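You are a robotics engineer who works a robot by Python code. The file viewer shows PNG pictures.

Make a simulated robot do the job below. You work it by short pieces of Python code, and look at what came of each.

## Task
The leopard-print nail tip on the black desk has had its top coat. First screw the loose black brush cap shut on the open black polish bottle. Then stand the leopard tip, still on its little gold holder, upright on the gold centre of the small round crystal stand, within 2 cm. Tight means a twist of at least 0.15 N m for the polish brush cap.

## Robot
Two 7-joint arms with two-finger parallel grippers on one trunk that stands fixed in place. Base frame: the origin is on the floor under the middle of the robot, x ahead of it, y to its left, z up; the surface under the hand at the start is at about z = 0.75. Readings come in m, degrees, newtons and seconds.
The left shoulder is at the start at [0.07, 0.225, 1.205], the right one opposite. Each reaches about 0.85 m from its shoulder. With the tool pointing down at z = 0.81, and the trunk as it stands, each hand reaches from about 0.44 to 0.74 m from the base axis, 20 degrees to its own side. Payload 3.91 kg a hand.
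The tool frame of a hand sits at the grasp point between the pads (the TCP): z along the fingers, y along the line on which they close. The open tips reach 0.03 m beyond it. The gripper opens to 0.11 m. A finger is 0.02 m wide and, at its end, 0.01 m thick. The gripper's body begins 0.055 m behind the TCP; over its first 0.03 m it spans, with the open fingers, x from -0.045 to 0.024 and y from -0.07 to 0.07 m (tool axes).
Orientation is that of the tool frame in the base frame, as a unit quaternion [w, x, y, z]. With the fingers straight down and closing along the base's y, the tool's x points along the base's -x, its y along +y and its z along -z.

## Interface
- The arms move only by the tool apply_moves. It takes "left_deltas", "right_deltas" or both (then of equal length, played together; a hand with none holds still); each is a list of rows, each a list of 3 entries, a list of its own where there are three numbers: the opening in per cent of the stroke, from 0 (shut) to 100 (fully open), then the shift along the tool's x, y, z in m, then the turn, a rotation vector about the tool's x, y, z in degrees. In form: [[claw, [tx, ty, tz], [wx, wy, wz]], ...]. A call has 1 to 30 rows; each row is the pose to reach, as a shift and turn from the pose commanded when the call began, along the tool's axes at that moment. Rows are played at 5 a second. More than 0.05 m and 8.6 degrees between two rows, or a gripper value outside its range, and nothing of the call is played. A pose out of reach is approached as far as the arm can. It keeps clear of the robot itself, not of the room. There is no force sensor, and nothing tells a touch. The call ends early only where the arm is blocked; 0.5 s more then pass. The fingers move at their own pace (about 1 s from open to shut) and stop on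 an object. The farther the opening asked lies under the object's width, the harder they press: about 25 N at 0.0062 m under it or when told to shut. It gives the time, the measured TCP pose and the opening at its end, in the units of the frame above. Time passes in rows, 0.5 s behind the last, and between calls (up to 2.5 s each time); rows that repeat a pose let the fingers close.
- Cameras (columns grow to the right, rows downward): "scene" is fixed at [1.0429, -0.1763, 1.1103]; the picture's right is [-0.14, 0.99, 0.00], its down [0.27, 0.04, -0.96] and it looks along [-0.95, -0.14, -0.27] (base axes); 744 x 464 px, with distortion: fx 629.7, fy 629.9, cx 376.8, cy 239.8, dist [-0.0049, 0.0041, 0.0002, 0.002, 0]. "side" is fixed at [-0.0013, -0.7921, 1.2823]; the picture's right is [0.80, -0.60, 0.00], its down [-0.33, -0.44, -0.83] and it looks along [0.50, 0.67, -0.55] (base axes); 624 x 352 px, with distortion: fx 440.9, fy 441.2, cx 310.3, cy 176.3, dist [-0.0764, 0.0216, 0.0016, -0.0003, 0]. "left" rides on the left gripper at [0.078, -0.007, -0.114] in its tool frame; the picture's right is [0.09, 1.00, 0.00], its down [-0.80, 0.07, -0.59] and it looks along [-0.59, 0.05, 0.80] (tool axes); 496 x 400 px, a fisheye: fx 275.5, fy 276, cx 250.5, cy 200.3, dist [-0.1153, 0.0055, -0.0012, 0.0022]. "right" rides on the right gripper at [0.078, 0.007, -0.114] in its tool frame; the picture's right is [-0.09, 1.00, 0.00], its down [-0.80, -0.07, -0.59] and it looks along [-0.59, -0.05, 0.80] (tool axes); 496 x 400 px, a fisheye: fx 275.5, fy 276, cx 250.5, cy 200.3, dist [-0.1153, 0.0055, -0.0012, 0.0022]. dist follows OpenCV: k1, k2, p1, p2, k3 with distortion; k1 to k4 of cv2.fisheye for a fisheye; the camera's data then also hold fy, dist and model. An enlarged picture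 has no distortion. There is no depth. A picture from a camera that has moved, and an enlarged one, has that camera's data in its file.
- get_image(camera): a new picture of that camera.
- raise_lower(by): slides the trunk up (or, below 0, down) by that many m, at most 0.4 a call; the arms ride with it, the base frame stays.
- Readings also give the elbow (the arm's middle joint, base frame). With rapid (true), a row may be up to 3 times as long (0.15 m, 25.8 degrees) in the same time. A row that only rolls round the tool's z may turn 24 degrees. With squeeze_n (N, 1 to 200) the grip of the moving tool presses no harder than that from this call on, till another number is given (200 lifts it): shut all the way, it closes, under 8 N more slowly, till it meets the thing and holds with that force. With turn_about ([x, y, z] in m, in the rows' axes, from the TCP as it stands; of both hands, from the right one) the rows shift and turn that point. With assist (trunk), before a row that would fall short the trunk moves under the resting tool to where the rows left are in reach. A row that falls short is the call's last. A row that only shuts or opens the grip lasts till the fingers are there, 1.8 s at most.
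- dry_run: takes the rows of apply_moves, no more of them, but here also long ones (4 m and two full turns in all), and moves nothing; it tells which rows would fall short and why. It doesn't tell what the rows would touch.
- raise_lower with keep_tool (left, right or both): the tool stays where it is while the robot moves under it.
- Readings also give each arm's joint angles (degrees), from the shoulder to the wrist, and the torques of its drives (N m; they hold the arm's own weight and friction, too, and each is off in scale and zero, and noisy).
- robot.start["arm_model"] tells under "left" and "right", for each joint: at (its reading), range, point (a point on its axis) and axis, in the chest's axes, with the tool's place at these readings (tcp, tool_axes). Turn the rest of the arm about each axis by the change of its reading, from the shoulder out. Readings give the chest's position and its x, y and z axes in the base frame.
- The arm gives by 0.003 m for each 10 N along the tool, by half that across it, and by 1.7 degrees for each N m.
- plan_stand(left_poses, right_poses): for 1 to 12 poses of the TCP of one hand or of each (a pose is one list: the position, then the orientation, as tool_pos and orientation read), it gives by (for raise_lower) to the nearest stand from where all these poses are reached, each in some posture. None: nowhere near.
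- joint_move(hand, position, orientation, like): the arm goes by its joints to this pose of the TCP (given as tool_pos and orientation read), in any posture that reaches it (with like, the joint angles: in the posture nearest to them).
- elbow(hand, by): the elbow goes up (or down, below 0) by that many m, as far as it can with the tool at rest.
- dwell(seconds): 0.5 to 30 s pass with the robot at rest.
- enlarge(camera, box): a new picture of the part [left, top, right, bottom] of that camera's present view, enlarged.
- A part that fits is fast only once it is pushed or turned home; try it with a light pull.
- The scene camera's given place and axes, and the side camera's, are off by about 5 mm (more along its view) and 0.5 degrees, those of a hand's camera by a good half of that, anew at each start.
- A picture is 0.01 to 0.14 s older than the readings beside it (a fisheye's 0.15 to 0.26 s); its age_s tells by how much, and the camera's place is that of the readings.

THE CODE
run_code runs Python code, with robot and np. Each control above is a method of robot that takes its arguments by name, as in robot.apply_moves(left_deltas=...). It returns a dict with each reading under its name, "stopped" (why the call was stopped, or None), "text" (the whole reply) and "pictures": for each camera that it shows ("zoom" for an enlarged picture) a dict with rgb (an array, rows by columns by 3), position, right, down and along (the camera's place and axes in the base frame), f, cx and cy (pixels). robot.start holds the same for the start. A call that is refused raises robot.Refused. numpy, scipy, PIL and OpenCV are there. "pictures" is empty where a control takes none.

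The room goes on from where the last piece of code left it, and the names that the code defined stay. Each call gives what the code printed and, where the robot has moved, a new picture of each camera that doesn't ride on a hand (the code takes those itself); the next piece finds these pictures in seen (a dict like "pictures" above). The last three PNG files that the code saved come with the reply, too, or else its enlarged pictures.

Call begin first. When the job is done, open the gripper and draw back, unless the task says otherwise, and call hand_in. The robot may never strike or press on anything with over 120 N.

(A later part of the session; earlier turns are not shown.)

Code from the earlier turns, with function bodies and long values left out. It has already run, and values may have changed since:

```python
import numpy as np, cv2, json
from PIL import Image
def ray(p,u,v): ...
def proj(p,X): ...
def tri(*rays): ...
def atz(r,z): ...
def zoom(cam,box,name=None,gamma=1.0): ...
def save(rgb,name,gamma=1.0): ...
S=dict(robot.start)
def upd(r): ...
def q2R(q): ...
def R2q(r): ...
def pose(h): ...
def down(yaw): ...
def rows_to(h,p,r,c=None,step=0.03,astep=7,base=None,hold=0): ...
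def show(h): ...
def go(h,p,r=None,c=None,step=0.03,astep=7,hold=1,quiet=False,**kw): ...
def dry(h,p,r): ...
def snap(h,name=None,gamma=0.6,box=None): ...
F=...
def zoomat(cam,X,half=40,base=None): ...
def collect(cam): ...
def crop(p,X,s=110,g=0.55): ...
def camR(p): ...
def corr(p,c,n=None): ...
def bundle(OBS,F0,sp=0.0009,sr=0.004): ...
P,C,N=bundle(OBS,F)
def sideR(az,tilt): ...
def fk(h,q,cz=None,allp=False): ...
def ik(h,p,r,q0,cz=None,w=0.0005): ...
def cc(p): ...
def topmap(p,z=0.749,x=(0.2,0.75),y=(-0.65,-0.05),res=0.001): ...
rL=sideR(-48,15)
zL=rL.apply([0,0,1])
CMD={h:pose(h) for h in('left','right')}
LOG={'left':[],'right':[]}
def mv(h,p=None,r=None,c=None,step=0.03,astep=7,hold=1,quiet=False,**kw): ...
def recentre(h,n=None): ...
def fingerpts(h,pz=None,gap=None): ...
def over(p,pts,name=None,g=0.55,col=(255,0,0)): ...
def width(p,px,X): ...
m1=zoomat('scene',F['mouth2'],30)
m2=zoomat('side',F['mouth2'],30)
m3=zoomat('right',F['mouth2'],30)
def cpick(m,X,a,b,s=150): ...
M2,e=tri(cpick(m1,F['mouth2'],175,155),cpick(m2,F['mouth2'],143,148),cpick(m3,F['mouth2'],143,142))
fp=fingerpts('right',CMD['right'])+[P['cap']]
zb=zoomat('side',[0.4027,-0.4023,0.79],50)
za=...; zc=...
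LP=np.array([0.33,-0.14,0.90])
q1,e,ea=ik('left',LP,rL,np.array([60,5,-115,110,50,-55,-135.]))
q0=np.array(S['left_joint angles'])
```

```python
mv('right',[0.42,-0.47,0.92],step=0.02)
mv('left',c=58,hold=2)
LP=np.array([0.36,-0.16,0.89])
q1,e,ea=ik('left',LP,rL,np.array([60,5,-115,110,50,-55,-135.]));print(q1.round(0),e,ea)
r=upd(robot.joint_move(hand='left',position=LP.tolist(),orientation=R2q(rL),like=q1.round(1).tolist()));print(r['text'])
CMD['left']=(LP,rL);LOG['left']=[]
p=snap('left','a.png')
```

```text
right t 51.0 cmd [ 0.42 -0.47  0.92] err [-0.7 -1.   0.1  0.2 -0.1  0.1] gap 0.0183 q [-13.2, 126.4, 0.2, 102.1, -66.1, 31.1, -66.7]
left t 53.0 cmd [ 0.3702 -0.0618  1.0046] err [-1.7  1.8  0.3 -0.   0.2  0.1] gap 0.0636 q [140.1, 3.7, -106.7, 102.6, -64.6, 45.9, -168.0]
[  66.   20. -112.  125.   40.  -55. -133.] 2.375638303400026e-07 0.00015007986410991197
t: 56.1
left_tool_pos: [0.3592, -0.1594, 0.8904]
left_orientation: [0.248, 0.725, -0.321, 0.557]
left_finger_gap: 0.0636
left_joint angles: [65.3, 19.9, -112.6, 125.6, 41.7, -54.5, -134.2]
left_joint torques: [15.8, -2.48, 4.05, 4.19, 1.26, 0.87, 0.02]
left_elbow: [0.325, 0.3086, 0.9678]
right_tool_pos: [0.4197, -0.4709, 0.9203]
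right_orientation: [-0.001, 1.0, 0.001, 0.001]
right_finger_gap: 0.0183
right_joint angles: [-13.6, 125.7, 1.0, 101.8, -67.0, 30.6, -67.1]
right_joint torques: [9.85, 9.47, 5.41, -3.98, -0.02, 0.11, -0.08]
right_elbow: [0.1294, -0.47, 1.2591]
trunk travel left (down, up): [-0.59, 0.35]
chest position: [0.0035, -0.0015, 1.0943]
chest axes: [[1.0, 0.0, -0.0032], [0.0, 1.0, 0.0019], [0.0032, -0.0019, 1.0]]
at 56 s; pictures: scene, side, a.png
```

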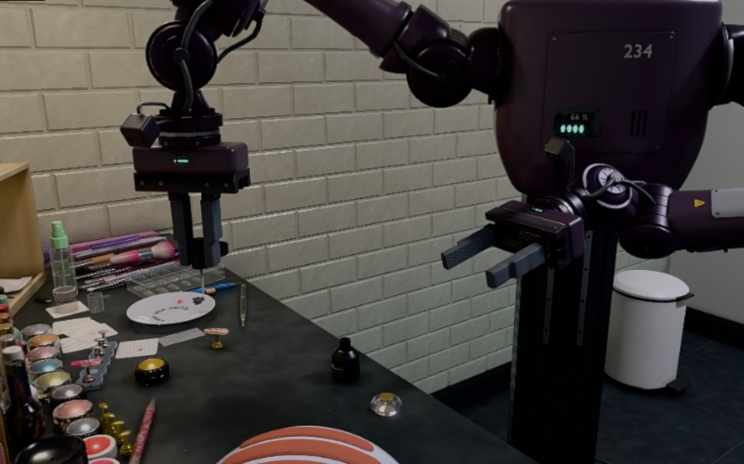

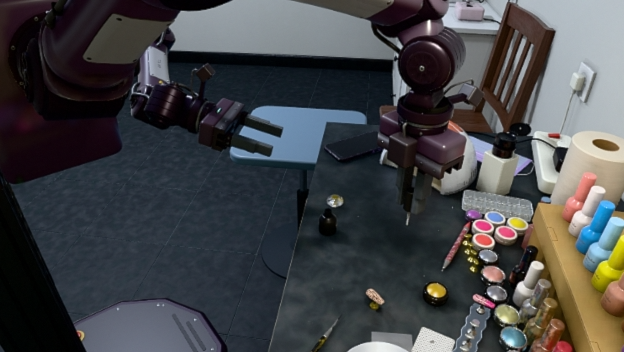

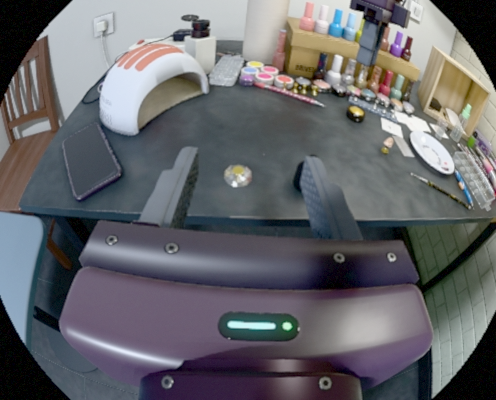

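```python
G=np.array([0.3951,-0.3134,0.7655])
dry('left',G-0.016*zL,rL)
mv('left',G-0.09*zL+[0,0,0.03],step=0.025)
mv('left',G-0.08*zL,step=0.015)
mv('left',G-0.065*zL,step=0.01)
def look(X,pts,hs=60,cams=('scene','side','left'),hh=75):
    out={}
    for cam,n in zip(cams,'abc'):
        out[cam]=zoomat(cam,X,hs if cam in('scene','side') else hh)
        if out[cam] is not None: over(out[cam],pts,n+'.png')
    return out
L=look(G-0.02*zL+[0,0,0.01],fingerpts('left',CMD['left'])+[M2],75)
```

```text
every row is in reach
left t 57.7 cmd [ 0.3369 -0.2488  0.8188] err [-0.1  0.9 -1.1 -0.2 -0.1  0.1] gap 0.0636 q [56.6, 0.2, -117.9, 103.6, 49.9, -52.4, -136.4]
left t 59.2 cmd [ 0.3434 -0.256   0.7862] err [-0.6  0.6  0.1 -0.1 -0.1  0. ] gap 0.0636 q [54.1, -1.0, -119.0, 97.4, 48.4, -48.4, -133.5]
left t 60.0 cmd [ 0.3531 -0.2667  0.7823] err [ 0.1  1.2 -0.3 -0.1 -0.1 -0.1] gap 0.0636 q [53.5, -2.0, -117.3, 94.2, 45.0, -47.2, -131.2]
at 60 s; pictures: scene, side, a.png, b.png, c.png
```

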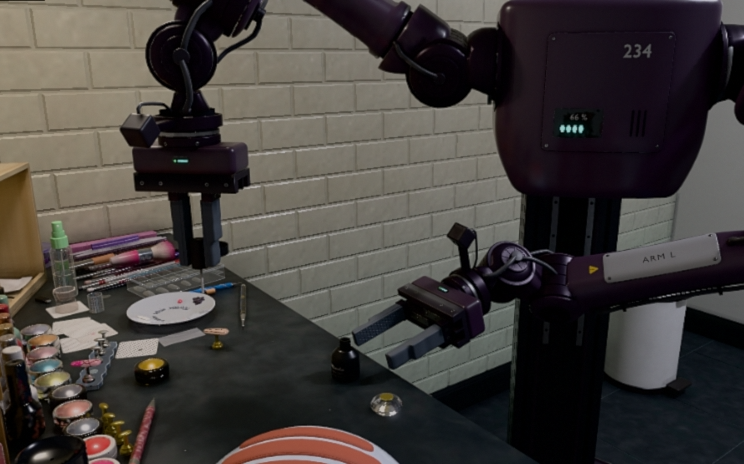

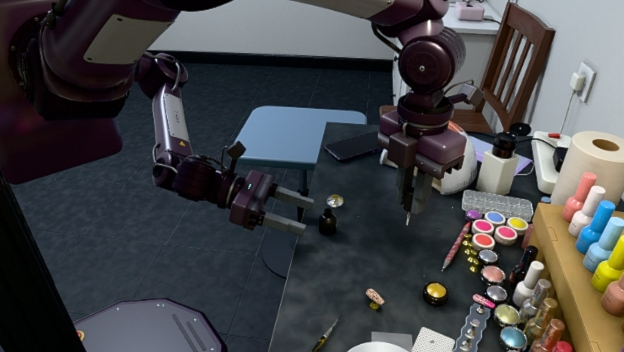

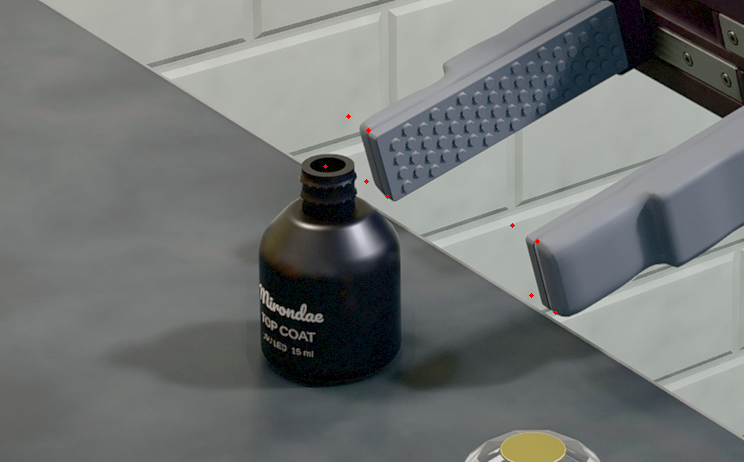

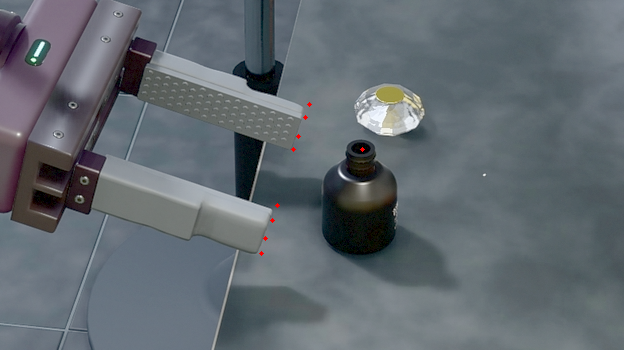

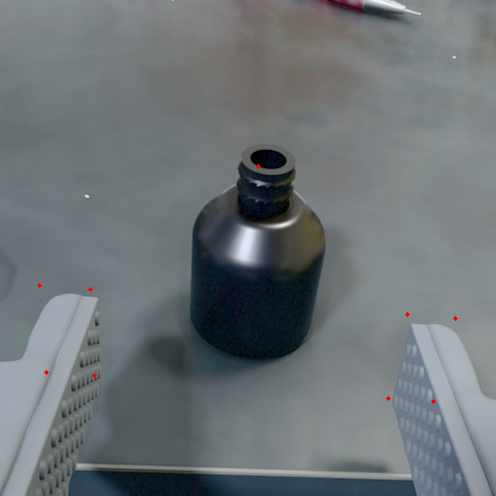

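```python
mv('left',G-0.04*zL+[0,0,0.0007],step=0.008)
mv('left',G-0.014*zL+[0,0,0.0007],step=0.006)
L=look(G-0.02*zL+[0,0,0.01],fingerpts('left',CMD['left'])+[M2],75)
```

```text
left t 61.0 cmd [ 0.3692 -0.2847  0.7766] err [-0.8 -0.4 -1.1 -0.1 -0.1 -0.1] gap 0.0636 q [52.6, -4.1, -114.8, 88.9, 40.2, -45.0, -128.1]
left t 62.4 cmd [ 0.3861 -0.3034  0.7698] err [ 0.9 -0.7 -0.5 -0.1 -0.1  0. ] gap 0.0636 q [51.6, -6.8, -112.4, 82.6, 35.7, -42.2, -125.1]
at 62 s; pictures: scene, side, a.png, b.png, c.png
```

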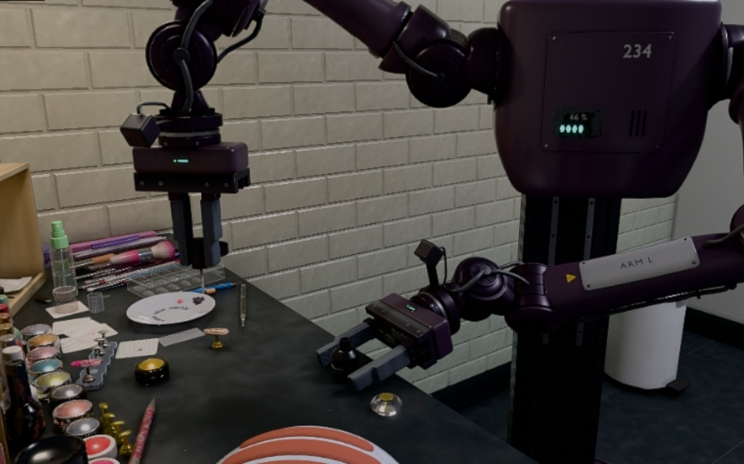

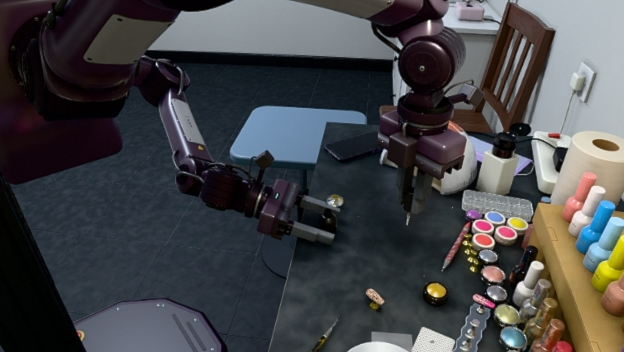

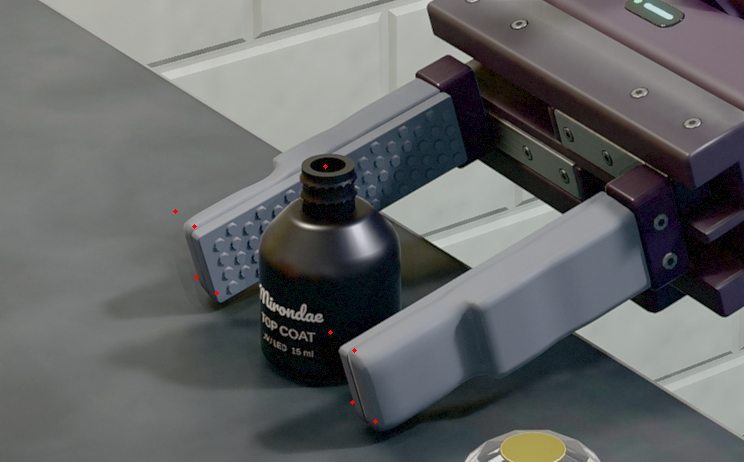

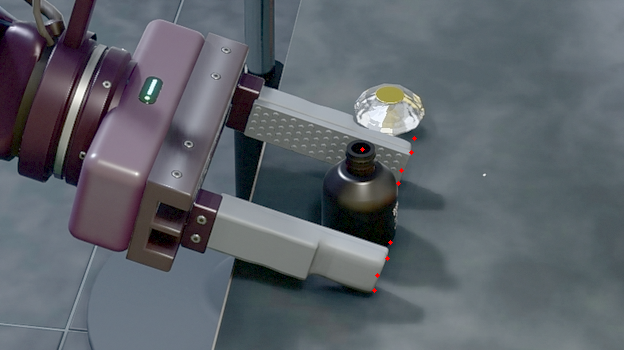

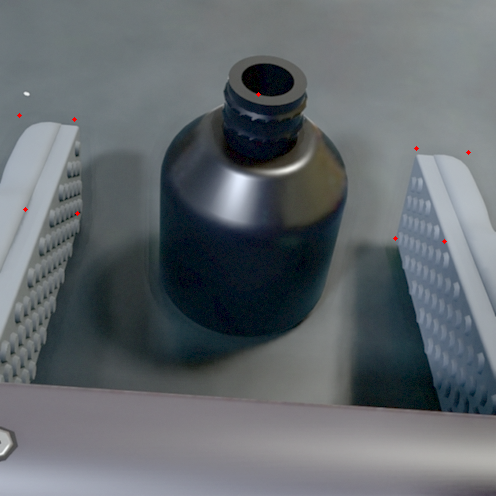

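```python
mv('left',CMD['left'][0]+rL.apply([0,0.002,0]),hold=1)
mv('left',c=0,hold=3,squeeze_n=25)
L=look(G-0.02*zL+[0,0,0.01],fingerpts('left',CMD['left'])+[M2],75)
print(S['left_joint torques'])
```

```text
left t 62.9 cmd [ 0.3846 -0.3047  0.7698] err [ 0.5 -1.2 -0.6 -0.1 -0.1  0. ] gap 0.0636 q [51.5, -7.0, -112.5, 82.4, 35.8, -42.4, -125.2]
left t 64.5 cmd [ 0.3846 -0.3047  0.7698] err [ 0.5 -1.2 -0.5 -0.   0.  -0. ] gap 0.0321 q [51.5, -7.0, -112.3, 82.5, 35.4, -42.5, -125.1]
[14.95, -7.46, 4.27, 4.12, 1.47, 0.73, 0.09]
at 65 s; pictures: scene, side, a.png, b.png, c.png
```

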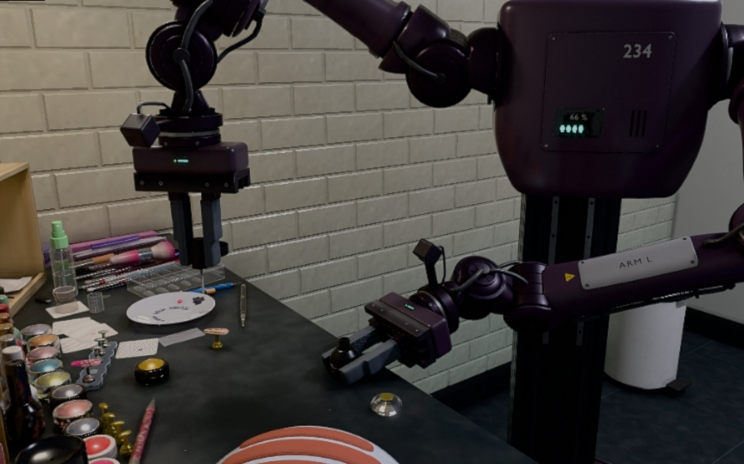

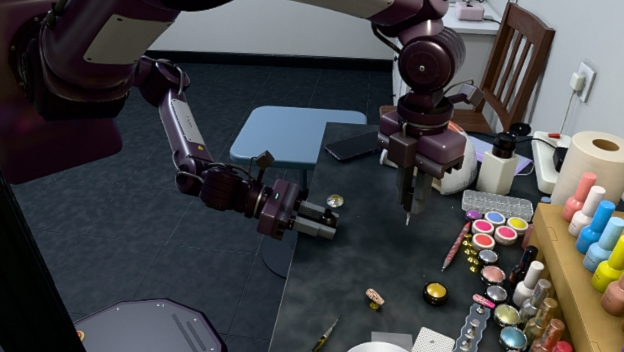

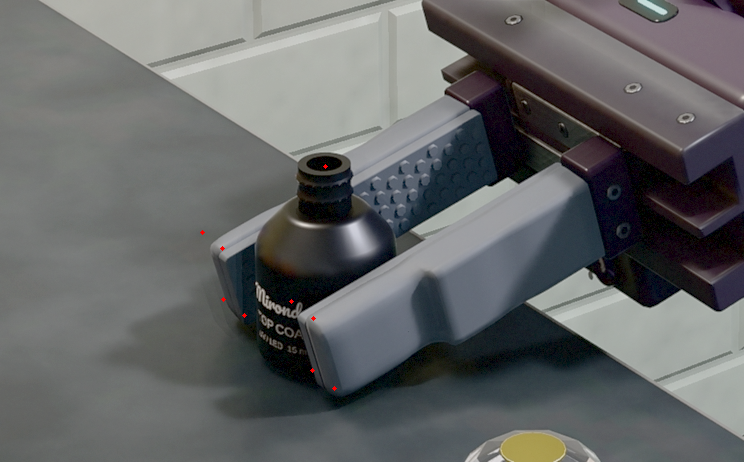

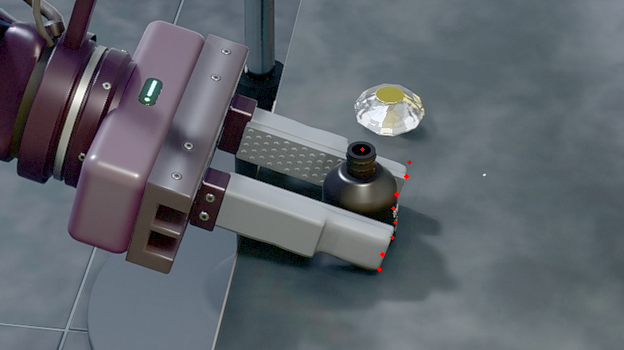

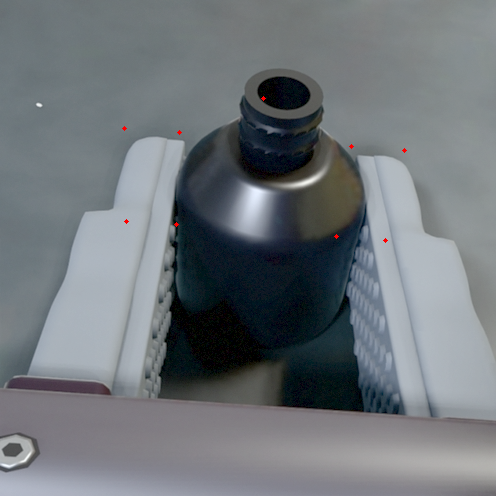

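```python
mv('right',[0.40,-0.39,0.92],down(265),step=0.02)
mv('right',[0.3945,-0.315,0.91],step=0.015)
mv('right',[0.3945,-0.315,0.872],step=0.008,hold=2)
X=np.array([0.3945,-0.314,0.812])
L=look(X,[M2],45,hh=80)
rows=[[0,[0,0,0.05],[0,0,0]]]+[[0,[0,0,0.05],[0,0,a]] for a in range(20,281,20)]
print(robot.dry_run(right_deltas=rows)['text'])
for k in L: print(k,L[k]['f'])
```

```text
right t 67.5 cmd [ 0.4  -0.39  0.92] err [-0.9  0.3  0.   0.4  0.1 -0. ] gap 0.0183 q [-9.7, 133.2, 0.7, 117.2, -57.6, 31.9, -134.1]
right t 69.2 cmd [ 0.3945 -0.315   0.91  ] err [ 0.1  0.1  0.7  0.4  0.1 -0.3] gap 0.0183 q [-16.9, 132.3, 14.9, 124.3, -59.3, 28.5, -120.3]
right t 70.6 cmd [ 0.3945 -0.315   0.872 ] err [-1.2 -0.1 -0.9  0.5 -0.  -0.3] gap 0.0183 q [-22.9, 131.5, 13.9, 124.5, -55.3, 22.6, -119.4]
every row is in reach
scene 5095.2
side 3026.2
left 632.2
at 71 s; pictures: scene, side, a.png, b.png, c.png
```

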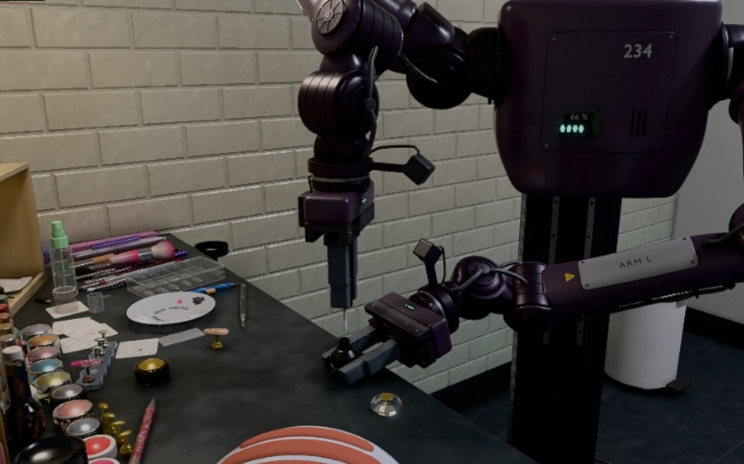

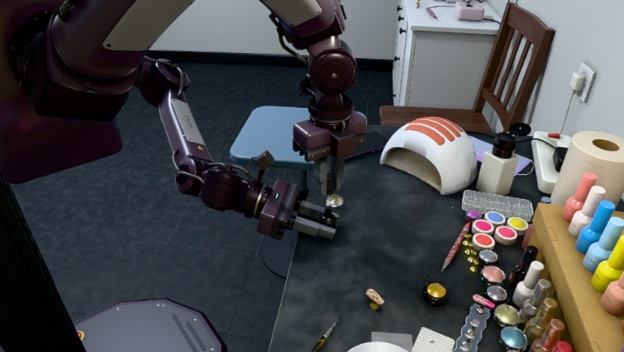

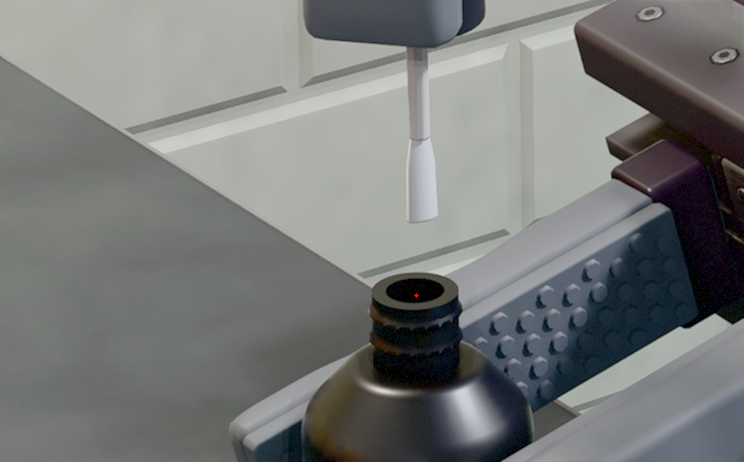

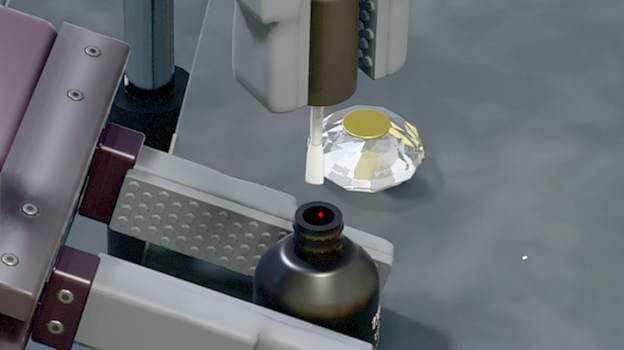

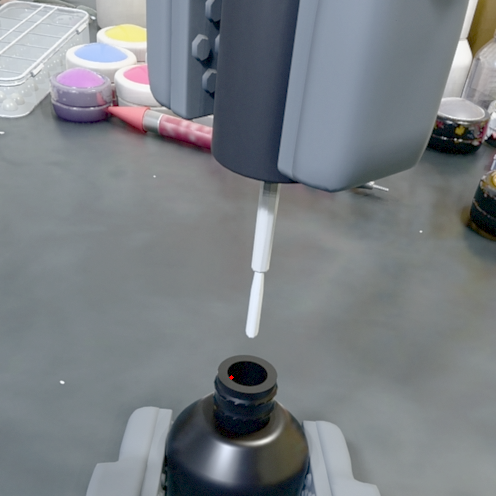

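```python
def T2(L,a,b): return tri(ray(cc(L['scene']),*a),ray(cc(L['side']),*b))
mo,e=T2(L,(415.5,290.5),(318.5,215.5));print('mouth',mo,e)
bt,e=T2(L,(422.5,219),(314.5,182));print('tip',bt,e,bt-mo)
bj,e=T2(L,(420,139),(315.5,145));print('junction',bj,e,bj-mo)
print(proj(cc(L['left']),[mo,bt,bj]))
print(proj(cc(L['scene']),[bt,bt+[0,0,0.024]]),proj(cc(L['side']),[bt,bt+[0,0,0.024]]))
```

```text
mouth [ 0.3943 -0.3138  0.7953] [0.0002, 0.0002]
tip [ 0.3935 -0.3127  0.806 ] [0.0002, 0.0002] [-0.0009  0.001   0.0107]
junction [ 0.3932 -0.313   0.8182] [0.0003, 0.0003] [-0.0011  0.0008  0.0229]
[[235.3215 377.3162]
 [240.1069 334.6399]
 [248.8102 272.7243]]
[[420.9815 219.6952]
 [417.6615  63.2823]] [[313.9035 181.5206]
 [315.7475 105.9814]]
at 71 s; pictures: none, as the robot has not moved
```

```python
cx,cy=0.3955,-0.3158
mv('right',[cx,cy,0.868],step=0.004)
mv('right',[cx,cy,0.850],step=0.004);print(S['right_joint torques'])
mv('right',[cx,cy,0.836],step=0.004);print(S['right_joint torques'])
X=np.array([0.3945,-0.314,0.80])
L=look(X,[mo],40,hh=70)
```

```text
right t 71.3 cmd [ 0.3955 -0.3158  0.868 ] err [-1.1 -0.7  0.1  0.6  0.1 -0.3] gap 0.0183 q [-23.6, 131.5, 13.8, 124.2, -54.9, 22.2, -119.6]
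right t 72.8 cmd [ 0.3955 -0.3158  0.85  ] err [ 0.6  0.8  0.8  0.6  0.1 -0.3] gap 0.0183 q [-27.0, 131.6, 13.8, 123.8, -52.9, 19.5, -119.2]
[10.37, 5.84, 4.65, -2.65, -0.03, 0.19, -0.17]
right t 73.9 cmd [ 0.3955 -0.3158  0.836 ] err [-0.7  0.6  0.   0.6  0.1 -0.3] gap 0.0183 q [-29.5, 131.6, 13.7, 123.4, -51.5, 17.8, -119.1]
[11.03, 5.38, 4.48, -2.46, 0.06, 0.04, -0.09]
at 74 s; pictures: scene, side, a.png, b.png, c.png
```

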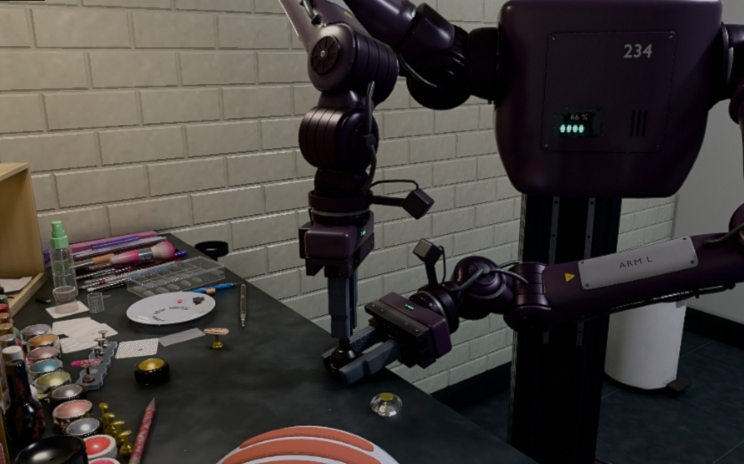

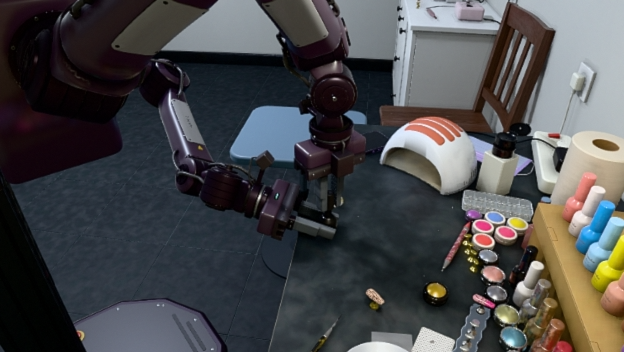

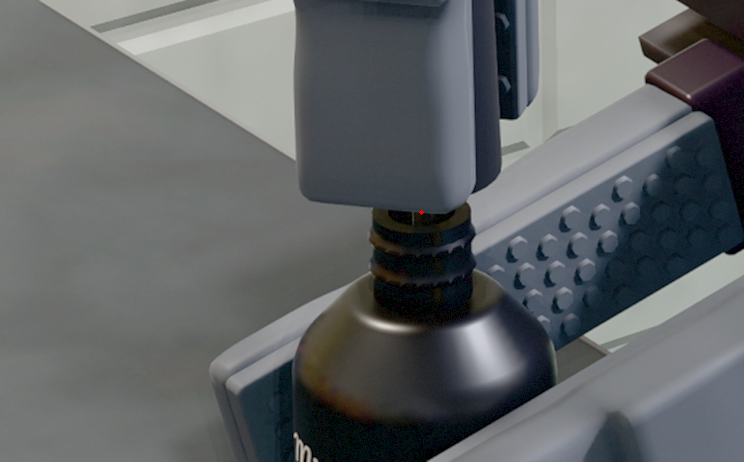

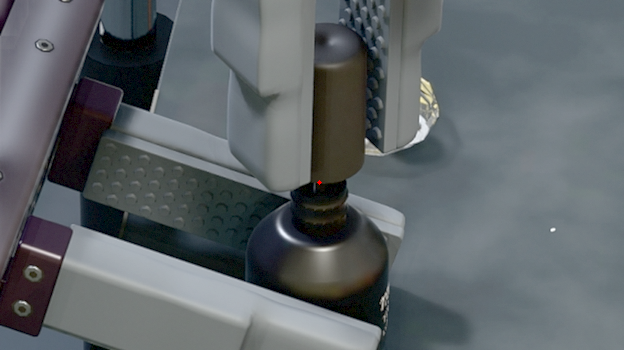

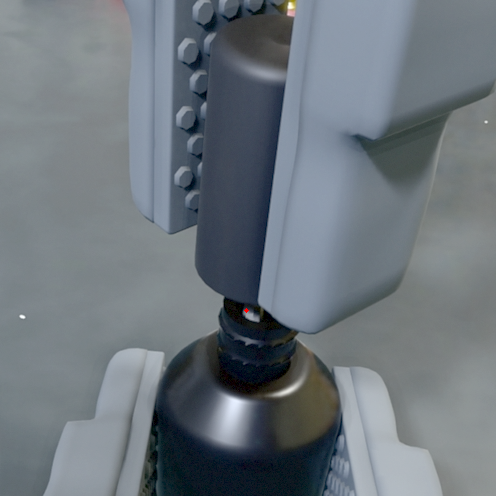

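```python
def jac(h):
    q=np.array(S[h+'_joint angles'],float);p0,r0=fk(h,q);J=np.zeros((6,7))
    for i in range(7):
        d=np.zeros(7);d[i]=0.1;p,r=fk(h,q+d);J[:3,i]=(p-p0)/np.radians(.1);J[3:,i]=(r*r0.inv()).as_rotvec()/np.radians(.1)
    return J
def tq(h='right'): return np.array(S[h+'_joint torques'],float)
t0=tq();J=jac('right');print(J[2])
ims=[]
for z in(0.832,0.830,0.828,0.826,0.824):
    mv('right',[cx,cy,z],step=0.002,hold=1)
    d=tq()-t0;fz=-(J[2]@d)/(J[2]@J[2]);print('   ',tq(),'Fz up',round(fz,1))
    ims.append(crop(cc(zoomat('side',X,30)),X-[0,0,0.003],130))
    if fz>5:break
Image.fromarray(np.hstack(ims)).save('d.png')
zl=zoomat('left',X,60);save(zl['rgb'],'c.png',0.55)
```

```text
[ 0.3226  0.0773  0.2122 -0.1124  0.0014  0.0004 -0.    ]
right t 74.8 cmd [ 0.3955 -0.3158  0.832 ] err [ 1.3  0.7  0.7  0.6  0.1 -0.3] gap 0.0183 q [-30.4, 131.7, 13.8, 123.1, -50.9, 17.2, -119.0]
    [10.52  6.06  4.63 -2.24  0.06 -0.04 -0.08] Fz up 0.6
right t 75.7 cmd [ 0.3955 -0.3158  0.83  ] err [-0.1  0.1  1.2  0.4  0.1 -0.3] gap 0.0183 q [-30.6, 131.6, 13.6, 123.1, -50.8, 17.0, -119.1]
    [ 9.82  5.14  3.71 -2.07  0.13  0.07 -0.12] Fz up 3.7
right t 76.4 cmd [ 0.3955 -0.3158  0.828 ] err [-0.1  0.2  3.1  0.4 -0.1 -0.3] gap 0.0183 q [-30.7, 131.7, 13.7, 123.0, -50.8, 17.0, -119.1]
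    [ 8.92  6.    3.58 -2.13  0.08  0.19 -0.05] Fz up 5.1
at 76 s; pictures: scene, side, d.png, c.png
```

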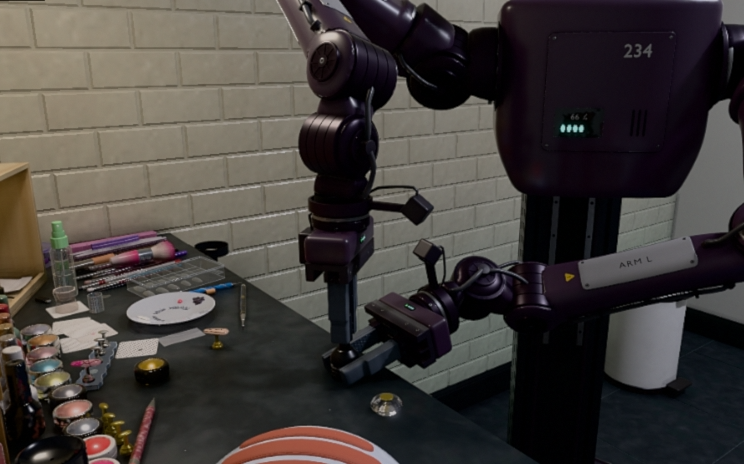

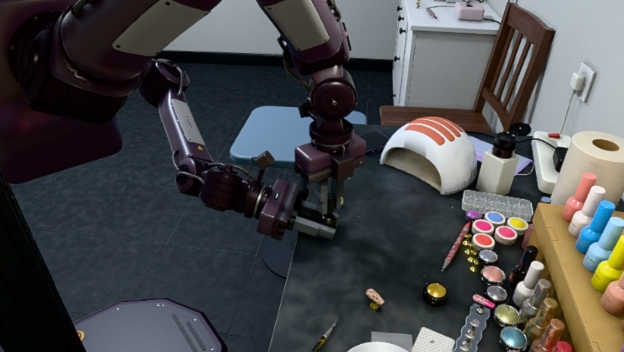

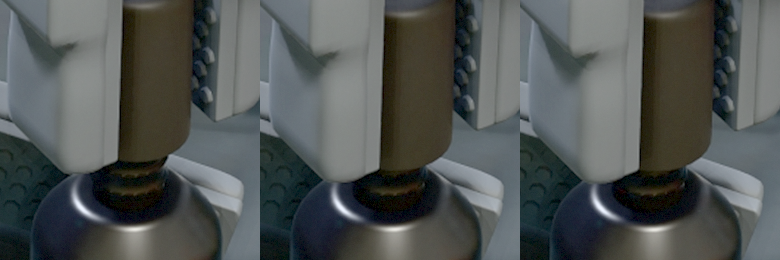

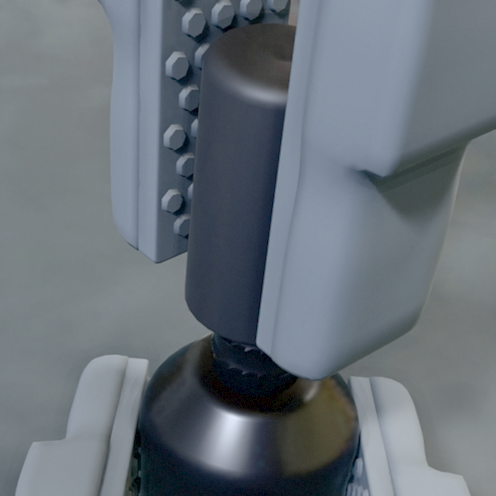

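```python
def circ(c,r,n=24): return [np.array(c)+[r*np.cos(a),r*np.sin(a),0] for a in np.linspace(0,2*np.pi,n,endpoint=False)]
def over1(p,pts,g=0.45):
    im=(255*(p['rgb']/255.)**g).astype(np.uint8)
    for u,v in proj(cc(p),np.array(pts)): cv2.circle(im,(int(round(u)),int(round(v))),1,(255,0,0),-1)
    return im
pts=circ(mo+[0,0,-0.001],0.0096)
Xn=mo+[0,0,0.002]
a=zoomat('scene',Xn,28);b=zoomat('side',Xn,24);c=zoomat('right',Xn,60)
Image.fromarray(over1(a,pts)).save('a.png');Image.fromarray(over1(b,pts)).save('b.png');Image.fromarray(over1(c,pts)).save('c.png')
```

```text
at 76 s; pictures: a.png, b.png, c.png
```

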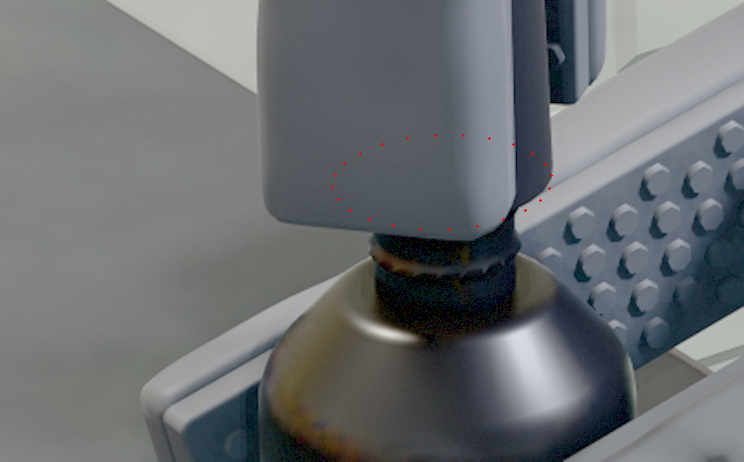

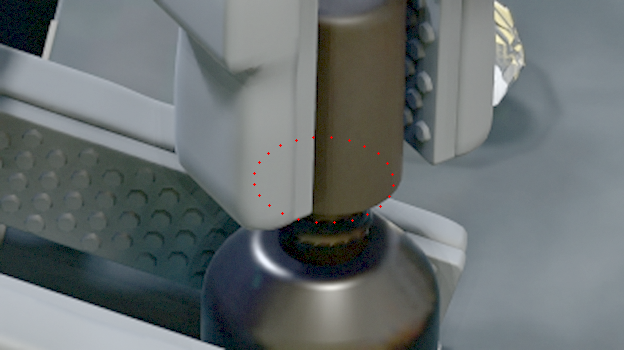

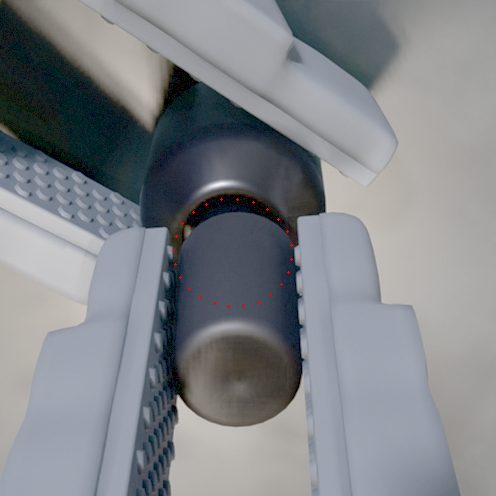

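```python
mv('right',[cx,cy,0.834],step=0.003)
cx,cy=0.3943,-0.3155
mv('right',[cx,cy,0.834],step=0.003)
mv('right',[cx,cy,0.8325],step=0.003);t0=tq();print(t0)
def chk(dz):
    pts=circ(mo+[0,0,dz],0.0096)
    a=zoomat('scene',Xn,28);b=zoomat('side',Xn,24);c=zoomat('left',Xn,60)
    Image.fromarray(over1(a,pts)).save('a.png');Image.fromarray(over1(b,pts)).save('b.png');save(c['rgb'],'c.png',0.5)
    return a,b,c
a,b,c=chk(0.0015)
```

```text
right t 77.3 cmd [ 0.3955 -0.3158  0.834 ] err [-0.1  0.2  0.9  0.6  0.1 -0.3] gap 0.0183 q [-29.8, 131.6, 13.6, 123.4, -51.2, 17.5, -119.1]
right t 77.8 cmd [ 0.3943 -0.3155  0.834 ] err [-0.9  0.8  1.6  0.6  0.1 -0.3] gap 0.0183 q [-29.6, 131.4, 13.4, 123.6, -51.2, 17.4, -119.1]
right t 78.3 cmd [ 0.3943 -0.3155  0.8325] err [-0.3 -0.9  0.7  0.6  0.1 -0.3] gap 0.0183 q [-29.9, 131.6, 13.5, 123.4, -51.1, 17.3, -119.1]
[10.17  5.92  4.74 -2.32  0.05  0.08 -0.06]
at 78 s; pictures: scene, side, a.png, b.png, c.png
```

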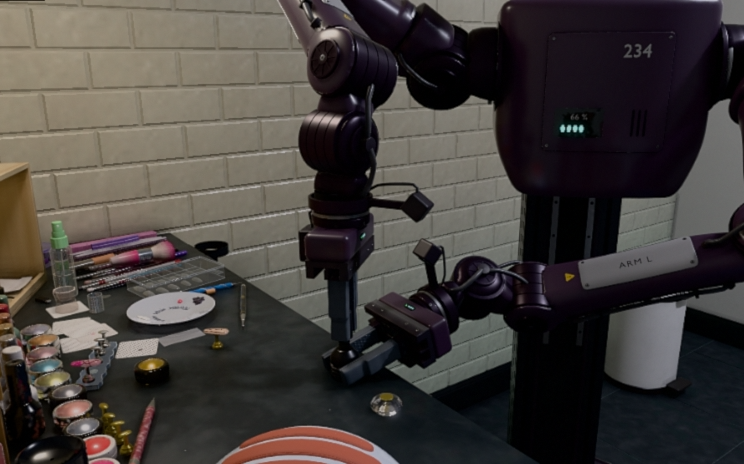

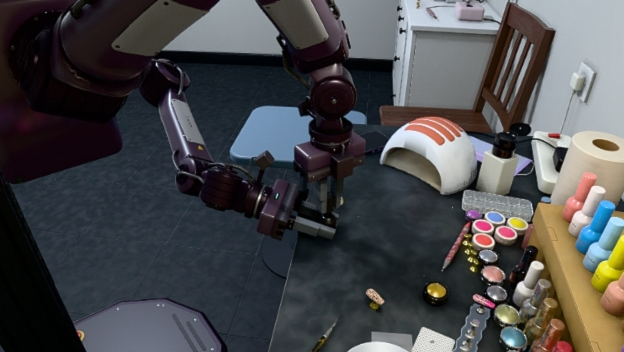

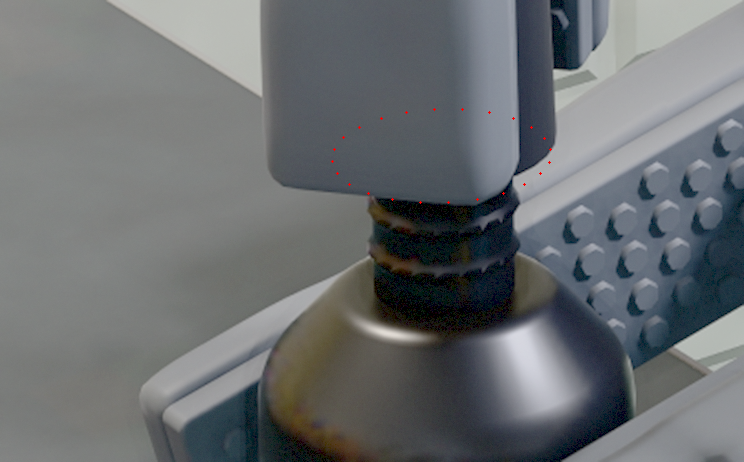

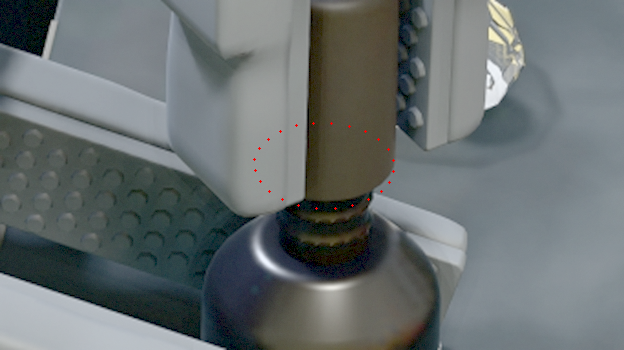

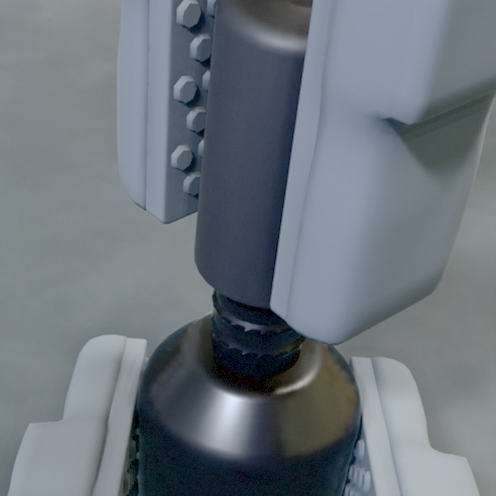

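```python
cx,cy=0.3941,-0.3158
ims=[]
for z in(0.831,0.829,0.827,0.825,0.823):
    mv('right',[cx,cy,z],step=0.002,hold=1)
    d=tq()-t0;fz=-(J[2]@d)/(J[2]@J[2]);print('   ',tq(),'Fz up',round(fz,1))
    ims.append(crop(cc(zoomat('side',X,30)),X-[0,0,0.003],130))
    if fz>5:break
a,b,c=chk(-0.001)
Image.fromarray(np.hstack(ims)).save('d.png')
```

```text
right t 78.8 cmd [ 0.3941 -0.3158  0.831 ] err [ 0.3  1.6  0.   0.6  0.1 -0.3] gap 0.0183 q [-30.3, 131.6, 13.5, 123.4, -50.9, 17.0, -119.1]
    [10.79  5.39  4.77 -2.44  0.05  0.04 -0.06] Fz up -1.1
right t 79.5 cmd [ 0.3941 -0.3158  0.829 ] err [-0.2  1.4  2.1  0.4  0.1 -0.3] gap 0.0183 q [-30.4, 131.5, 13.5, 123.4, -50.8, 16.9, -119.1]
    [ 9.57  5.68  4.27 -2.34  0.19  0.07 -0.11] Fz up 1.8
right t 80.2 cmd [ 0.3941 -0.3158  0.827 ] err [ 0.4 -0.6  0.7  0.4  0.1 -0.3] gap 0.0183 q [-31.0, 131.5, 13.4, 123.3, -50.4, 16.3, -119.1]
    [10.5   4.88  4.34 -2.24  0.09  0.17 -0.12] Fz up 0.4
right t 81.0 cmd [ 0.3941 -0.3158  0.825 ] err [ 1.6  0.9  0.8  0.4 -0.1 -0.3] gap 0.0184 q [-31.4, 131.5, 13.4, 123.2, -50.2, 16.1, -119.1]
    [10.54  5.04  4.71 -2.33 -0.03  0.15 -0.09] Fz up -0.3
right t 81.6 cmd [ 0.3941 -0.3158  0.823 ] err [ 1.5  1.1  2.5  0.5 -0.  -0.3] gap 0.0183 q [-31.5, 131.5, 13.4, 123.2, -50.1, 16.0, -119.1]
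    [ 9.87  5.76  4.31 -1.95 -0.02  0.15 -0.1 ] Fz up 1.4
at 82 s; pictures: scene, side, b.png, c.png, d.png
```

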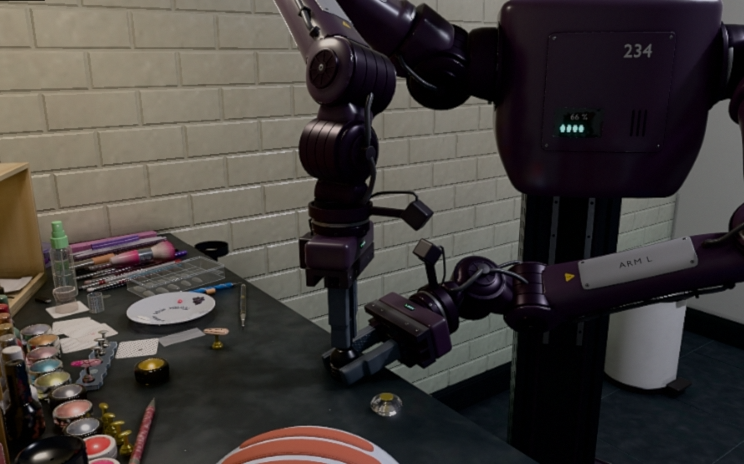

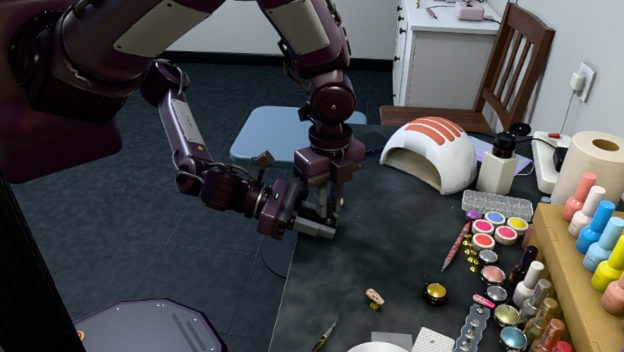

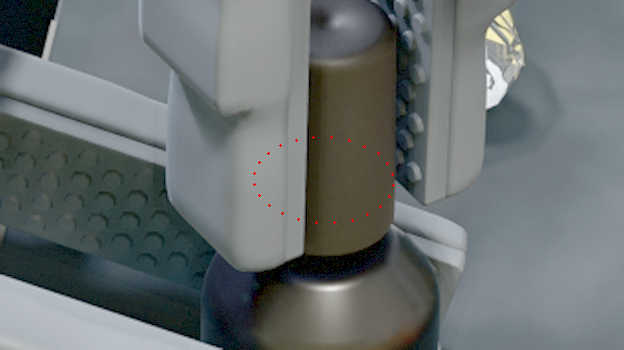

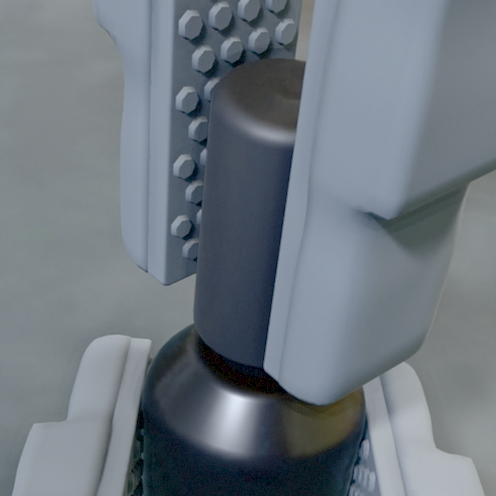

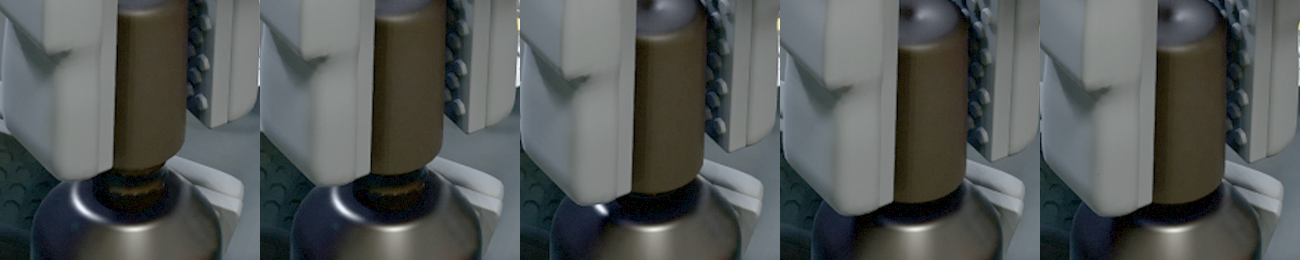

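```python
mv('right',[cx,cy,0.8222],hold=1,squeeze_n=20);print(tq())
yaw=265;z=0.8222
def turn(dy,dz):
    global yaw,z
    yaw-=dy;z-=dz
    mv('right',[cx,cy,z],down(yaw),astep=7.5,hold=1)
    d=tq()-t0;fz=-(J[2]@d)/(J[2]@J[2]);print('   yaw',yaw,tq(),'Fz',round(fz,1),'L',tq('left'))
    return crop(cc(zoomat('scene',mo+[0,0,-0.015],55)),mo+[0,0,-0.015],160,0.5)
ims=[turn(0,0)]+[turn(30,0.00025) for i in range(3)]
Image.fromarray(np.hstack(ims)).save('d.png')
```

```text
right t 82.3 cmd [ 0.3941 -0.3158  0.8222] err [-0.2 -0.4  3.2  0.1 -0.1 -0.2] gap 0.0182 q [-31.8, 131.8, 13.6, 123.2, -50.2, 15.7, -118.8]
[ 9.22  5.42  4.09 -1.73  0.09  0.12 -0.05]
right t 82.8 cmd [ 0.3941 -0.3158  0.8222] err [-0.2 -0.4  3.2  0.1 -0.1 -0.2] gap 0.0182 q [-31.8, 131.8, 13.6, 123.2, -50.2, 15.8, -118.8]
   yaw 265 [ 9.39  5.32  3.51 -1.49  0.08  0.08 -0.07] Fz 3.9 L [15.25 -7.4   4.38  4.28  1.52  0.74  0.07]
right t 84.2 cmd [ 0.3941 -0.3158  0.822 ] err [-0.2 -0.4  3.   0.2 -0.2  0. ] gap 0.0182 q [-33.5, 128.2, 17.2, 122.8, -54.4, 14.4, -90.5]
   yaw 235 [ 8.73  5.06  4.37 -1.84  0.06  0.07  0.01] Fz 4.0 L [15.03 -7.91  4.32  4.28  1.49  0.86  0.08]
right t 85.3 cmd [ 0.3941 -0.3158  0.8217] err [-0.8  0.7  2.3  0.  -0.2  0.4] gap 0.0182 q [-35.0, 125.9, 19.9, 122.6, -57.3, 13.3, -61.5]
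   yaw 205 [ 8.67  5.    4.5  -1.71  0.04  0.02  0.  ] Fz 4.0 L [15.02 -8.34  4.33  4.32  1.54  0.99  0.09]
right t 86.5 cmd [ 0.3941 -0.3158  0.8215] err [-0.9  0.9  2.2 -0.1 -0.1  0.3] gap 0.0182 q [-36.6, 124.0, 22.5, 122.4, -59.8, 12.4, -32.0]
   yaw 175 [ 9.29  5.09  4.59 -1.55 -0.02  0.08 -0.02] Fz 2.8 L [14.8  -8.2   4.41  4.3   1.54  0.98  0.08]
at 87 s; pictures: scene, side, d.png
```

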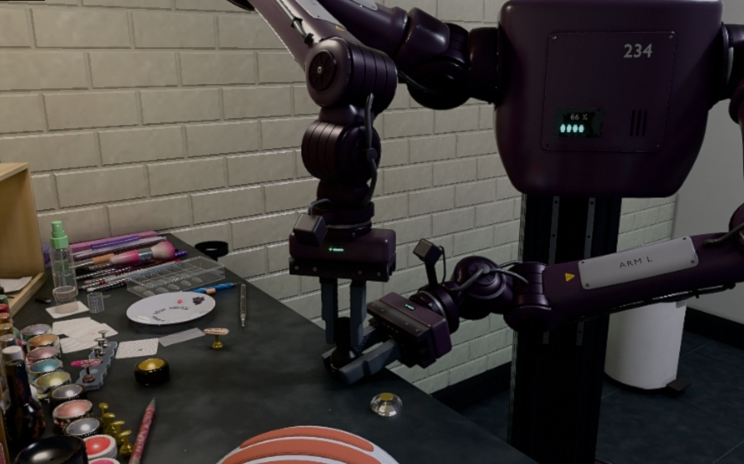

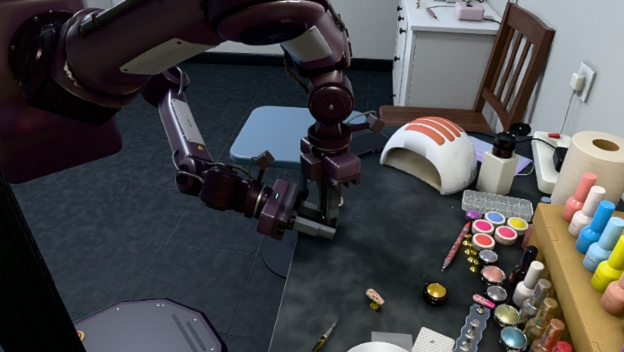

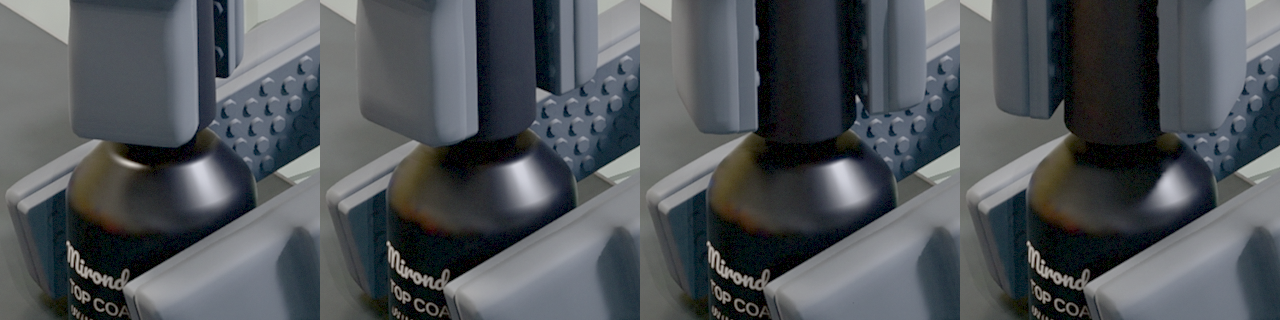

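```python
ims=[]
for i in range(6):
    ims.append(turn(30,0.00025))
    if tq()[6]>0.13 or S['stopped']:break
Image.fromarray(np.vstack([np.hstack((ims+[ims[0]*0]*6)[k:k+3]) for k in(0,3)])).save('d.png')
```

```text
right t 87.7 cmd [ 0.3941 -0.3158  0.8212] err [ 1.5  0.7  2.   0.   0.1 -0. ] gap 0.0182 q [-38.8, 121.8, 25.7, 121.8, -62.5, 11.6, -3.0]
   yaw 145 [ 9.46  4.98  4.25 -1.23 -0.2  -0.17  0.02] Fz 3.2 L [15.45 -8.1   4.09  4.33  1.56  0.78  0.09]
right t 89.0 cmd [ 0.3941 -0.3158  0.821 ] err [1.5 0.6 1.8 0.2 0.1 0. ] gap 0.0182 q [-40.9, 119.6, 29.1, 121.5, -65.1, 10.6, 26.2]
   yaw 115 [ 8.92  5.18  4.57 -1.17  0.07  0.05  0.02] Fz 3.7 L [14.49 -7.91  4.3   4.29  1.53  1.09  0.17]
right t 90.1 cmd [ 0.3941 -0.3158  0.8207] err [ 0.9 -0.2  3.2  0.3 -0.   0.1] gap 0.0181 q [-42.2, 118.4, 30.9, 121.4, -66.5, 10.0, 55.7]
   yaw 85 [ 9.29  5.34  4.12 -1.47 -0.51 -0.04 -0.04] Fz 3.3 L [15.43 -7.06  4.53  4.    1.64  0.47  0.2 ]
right t 91.4 cmd [ 0.3941 -0.3158  0.8205] err [ 1.3  0.2  3.   0.   0.2 -0.2] gap 0.0181 q [-43.7, 117.9, 32.8, 121.2, -67.6, 9.5, 85.8]
   yaw 55 [ 9.62  4.63  5.17 -0.68 -0.08  0.29  0.02] Fz 2.2 L [14.89 -6.57  4.72  4.22  1.63  0.77  0.13]
right t 92.5 cmd [ 0.3941 -0.3158  0.8202] err [1.4 0.8 2.5 0.4 0.2 0.2] gap 0.0181 q [-43.6, 117.5, 32.7, 121.0, -67.6, 9.7, 115.0]
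   yaw 25 [ 8.66  5.49  4.37 -1.29 -0.39  0.02 -0.02] Fz 4.3 L [14.75 -7.28  4.62  4.34  1.58  0.61  0.16]
right t 93.6 cmd [ 0.3941 -0.3158  0.82  ] err [ 1.3  0.7  2.4  0.4  0.2 -0. ] gap 0.0181 q [-44.8, 116.8, 34.4, 121.1, -68.7, 9.2, 145.1]
   yaw -5 [10.23  4.69  5.39 -1.15 -0.22  0.16 -0.04] Fz 0.4 L [15.54 -6.63  4.41  3.94  1.57  0.59  0.12]
at 94 s; pictures: scene, side, d.png
```

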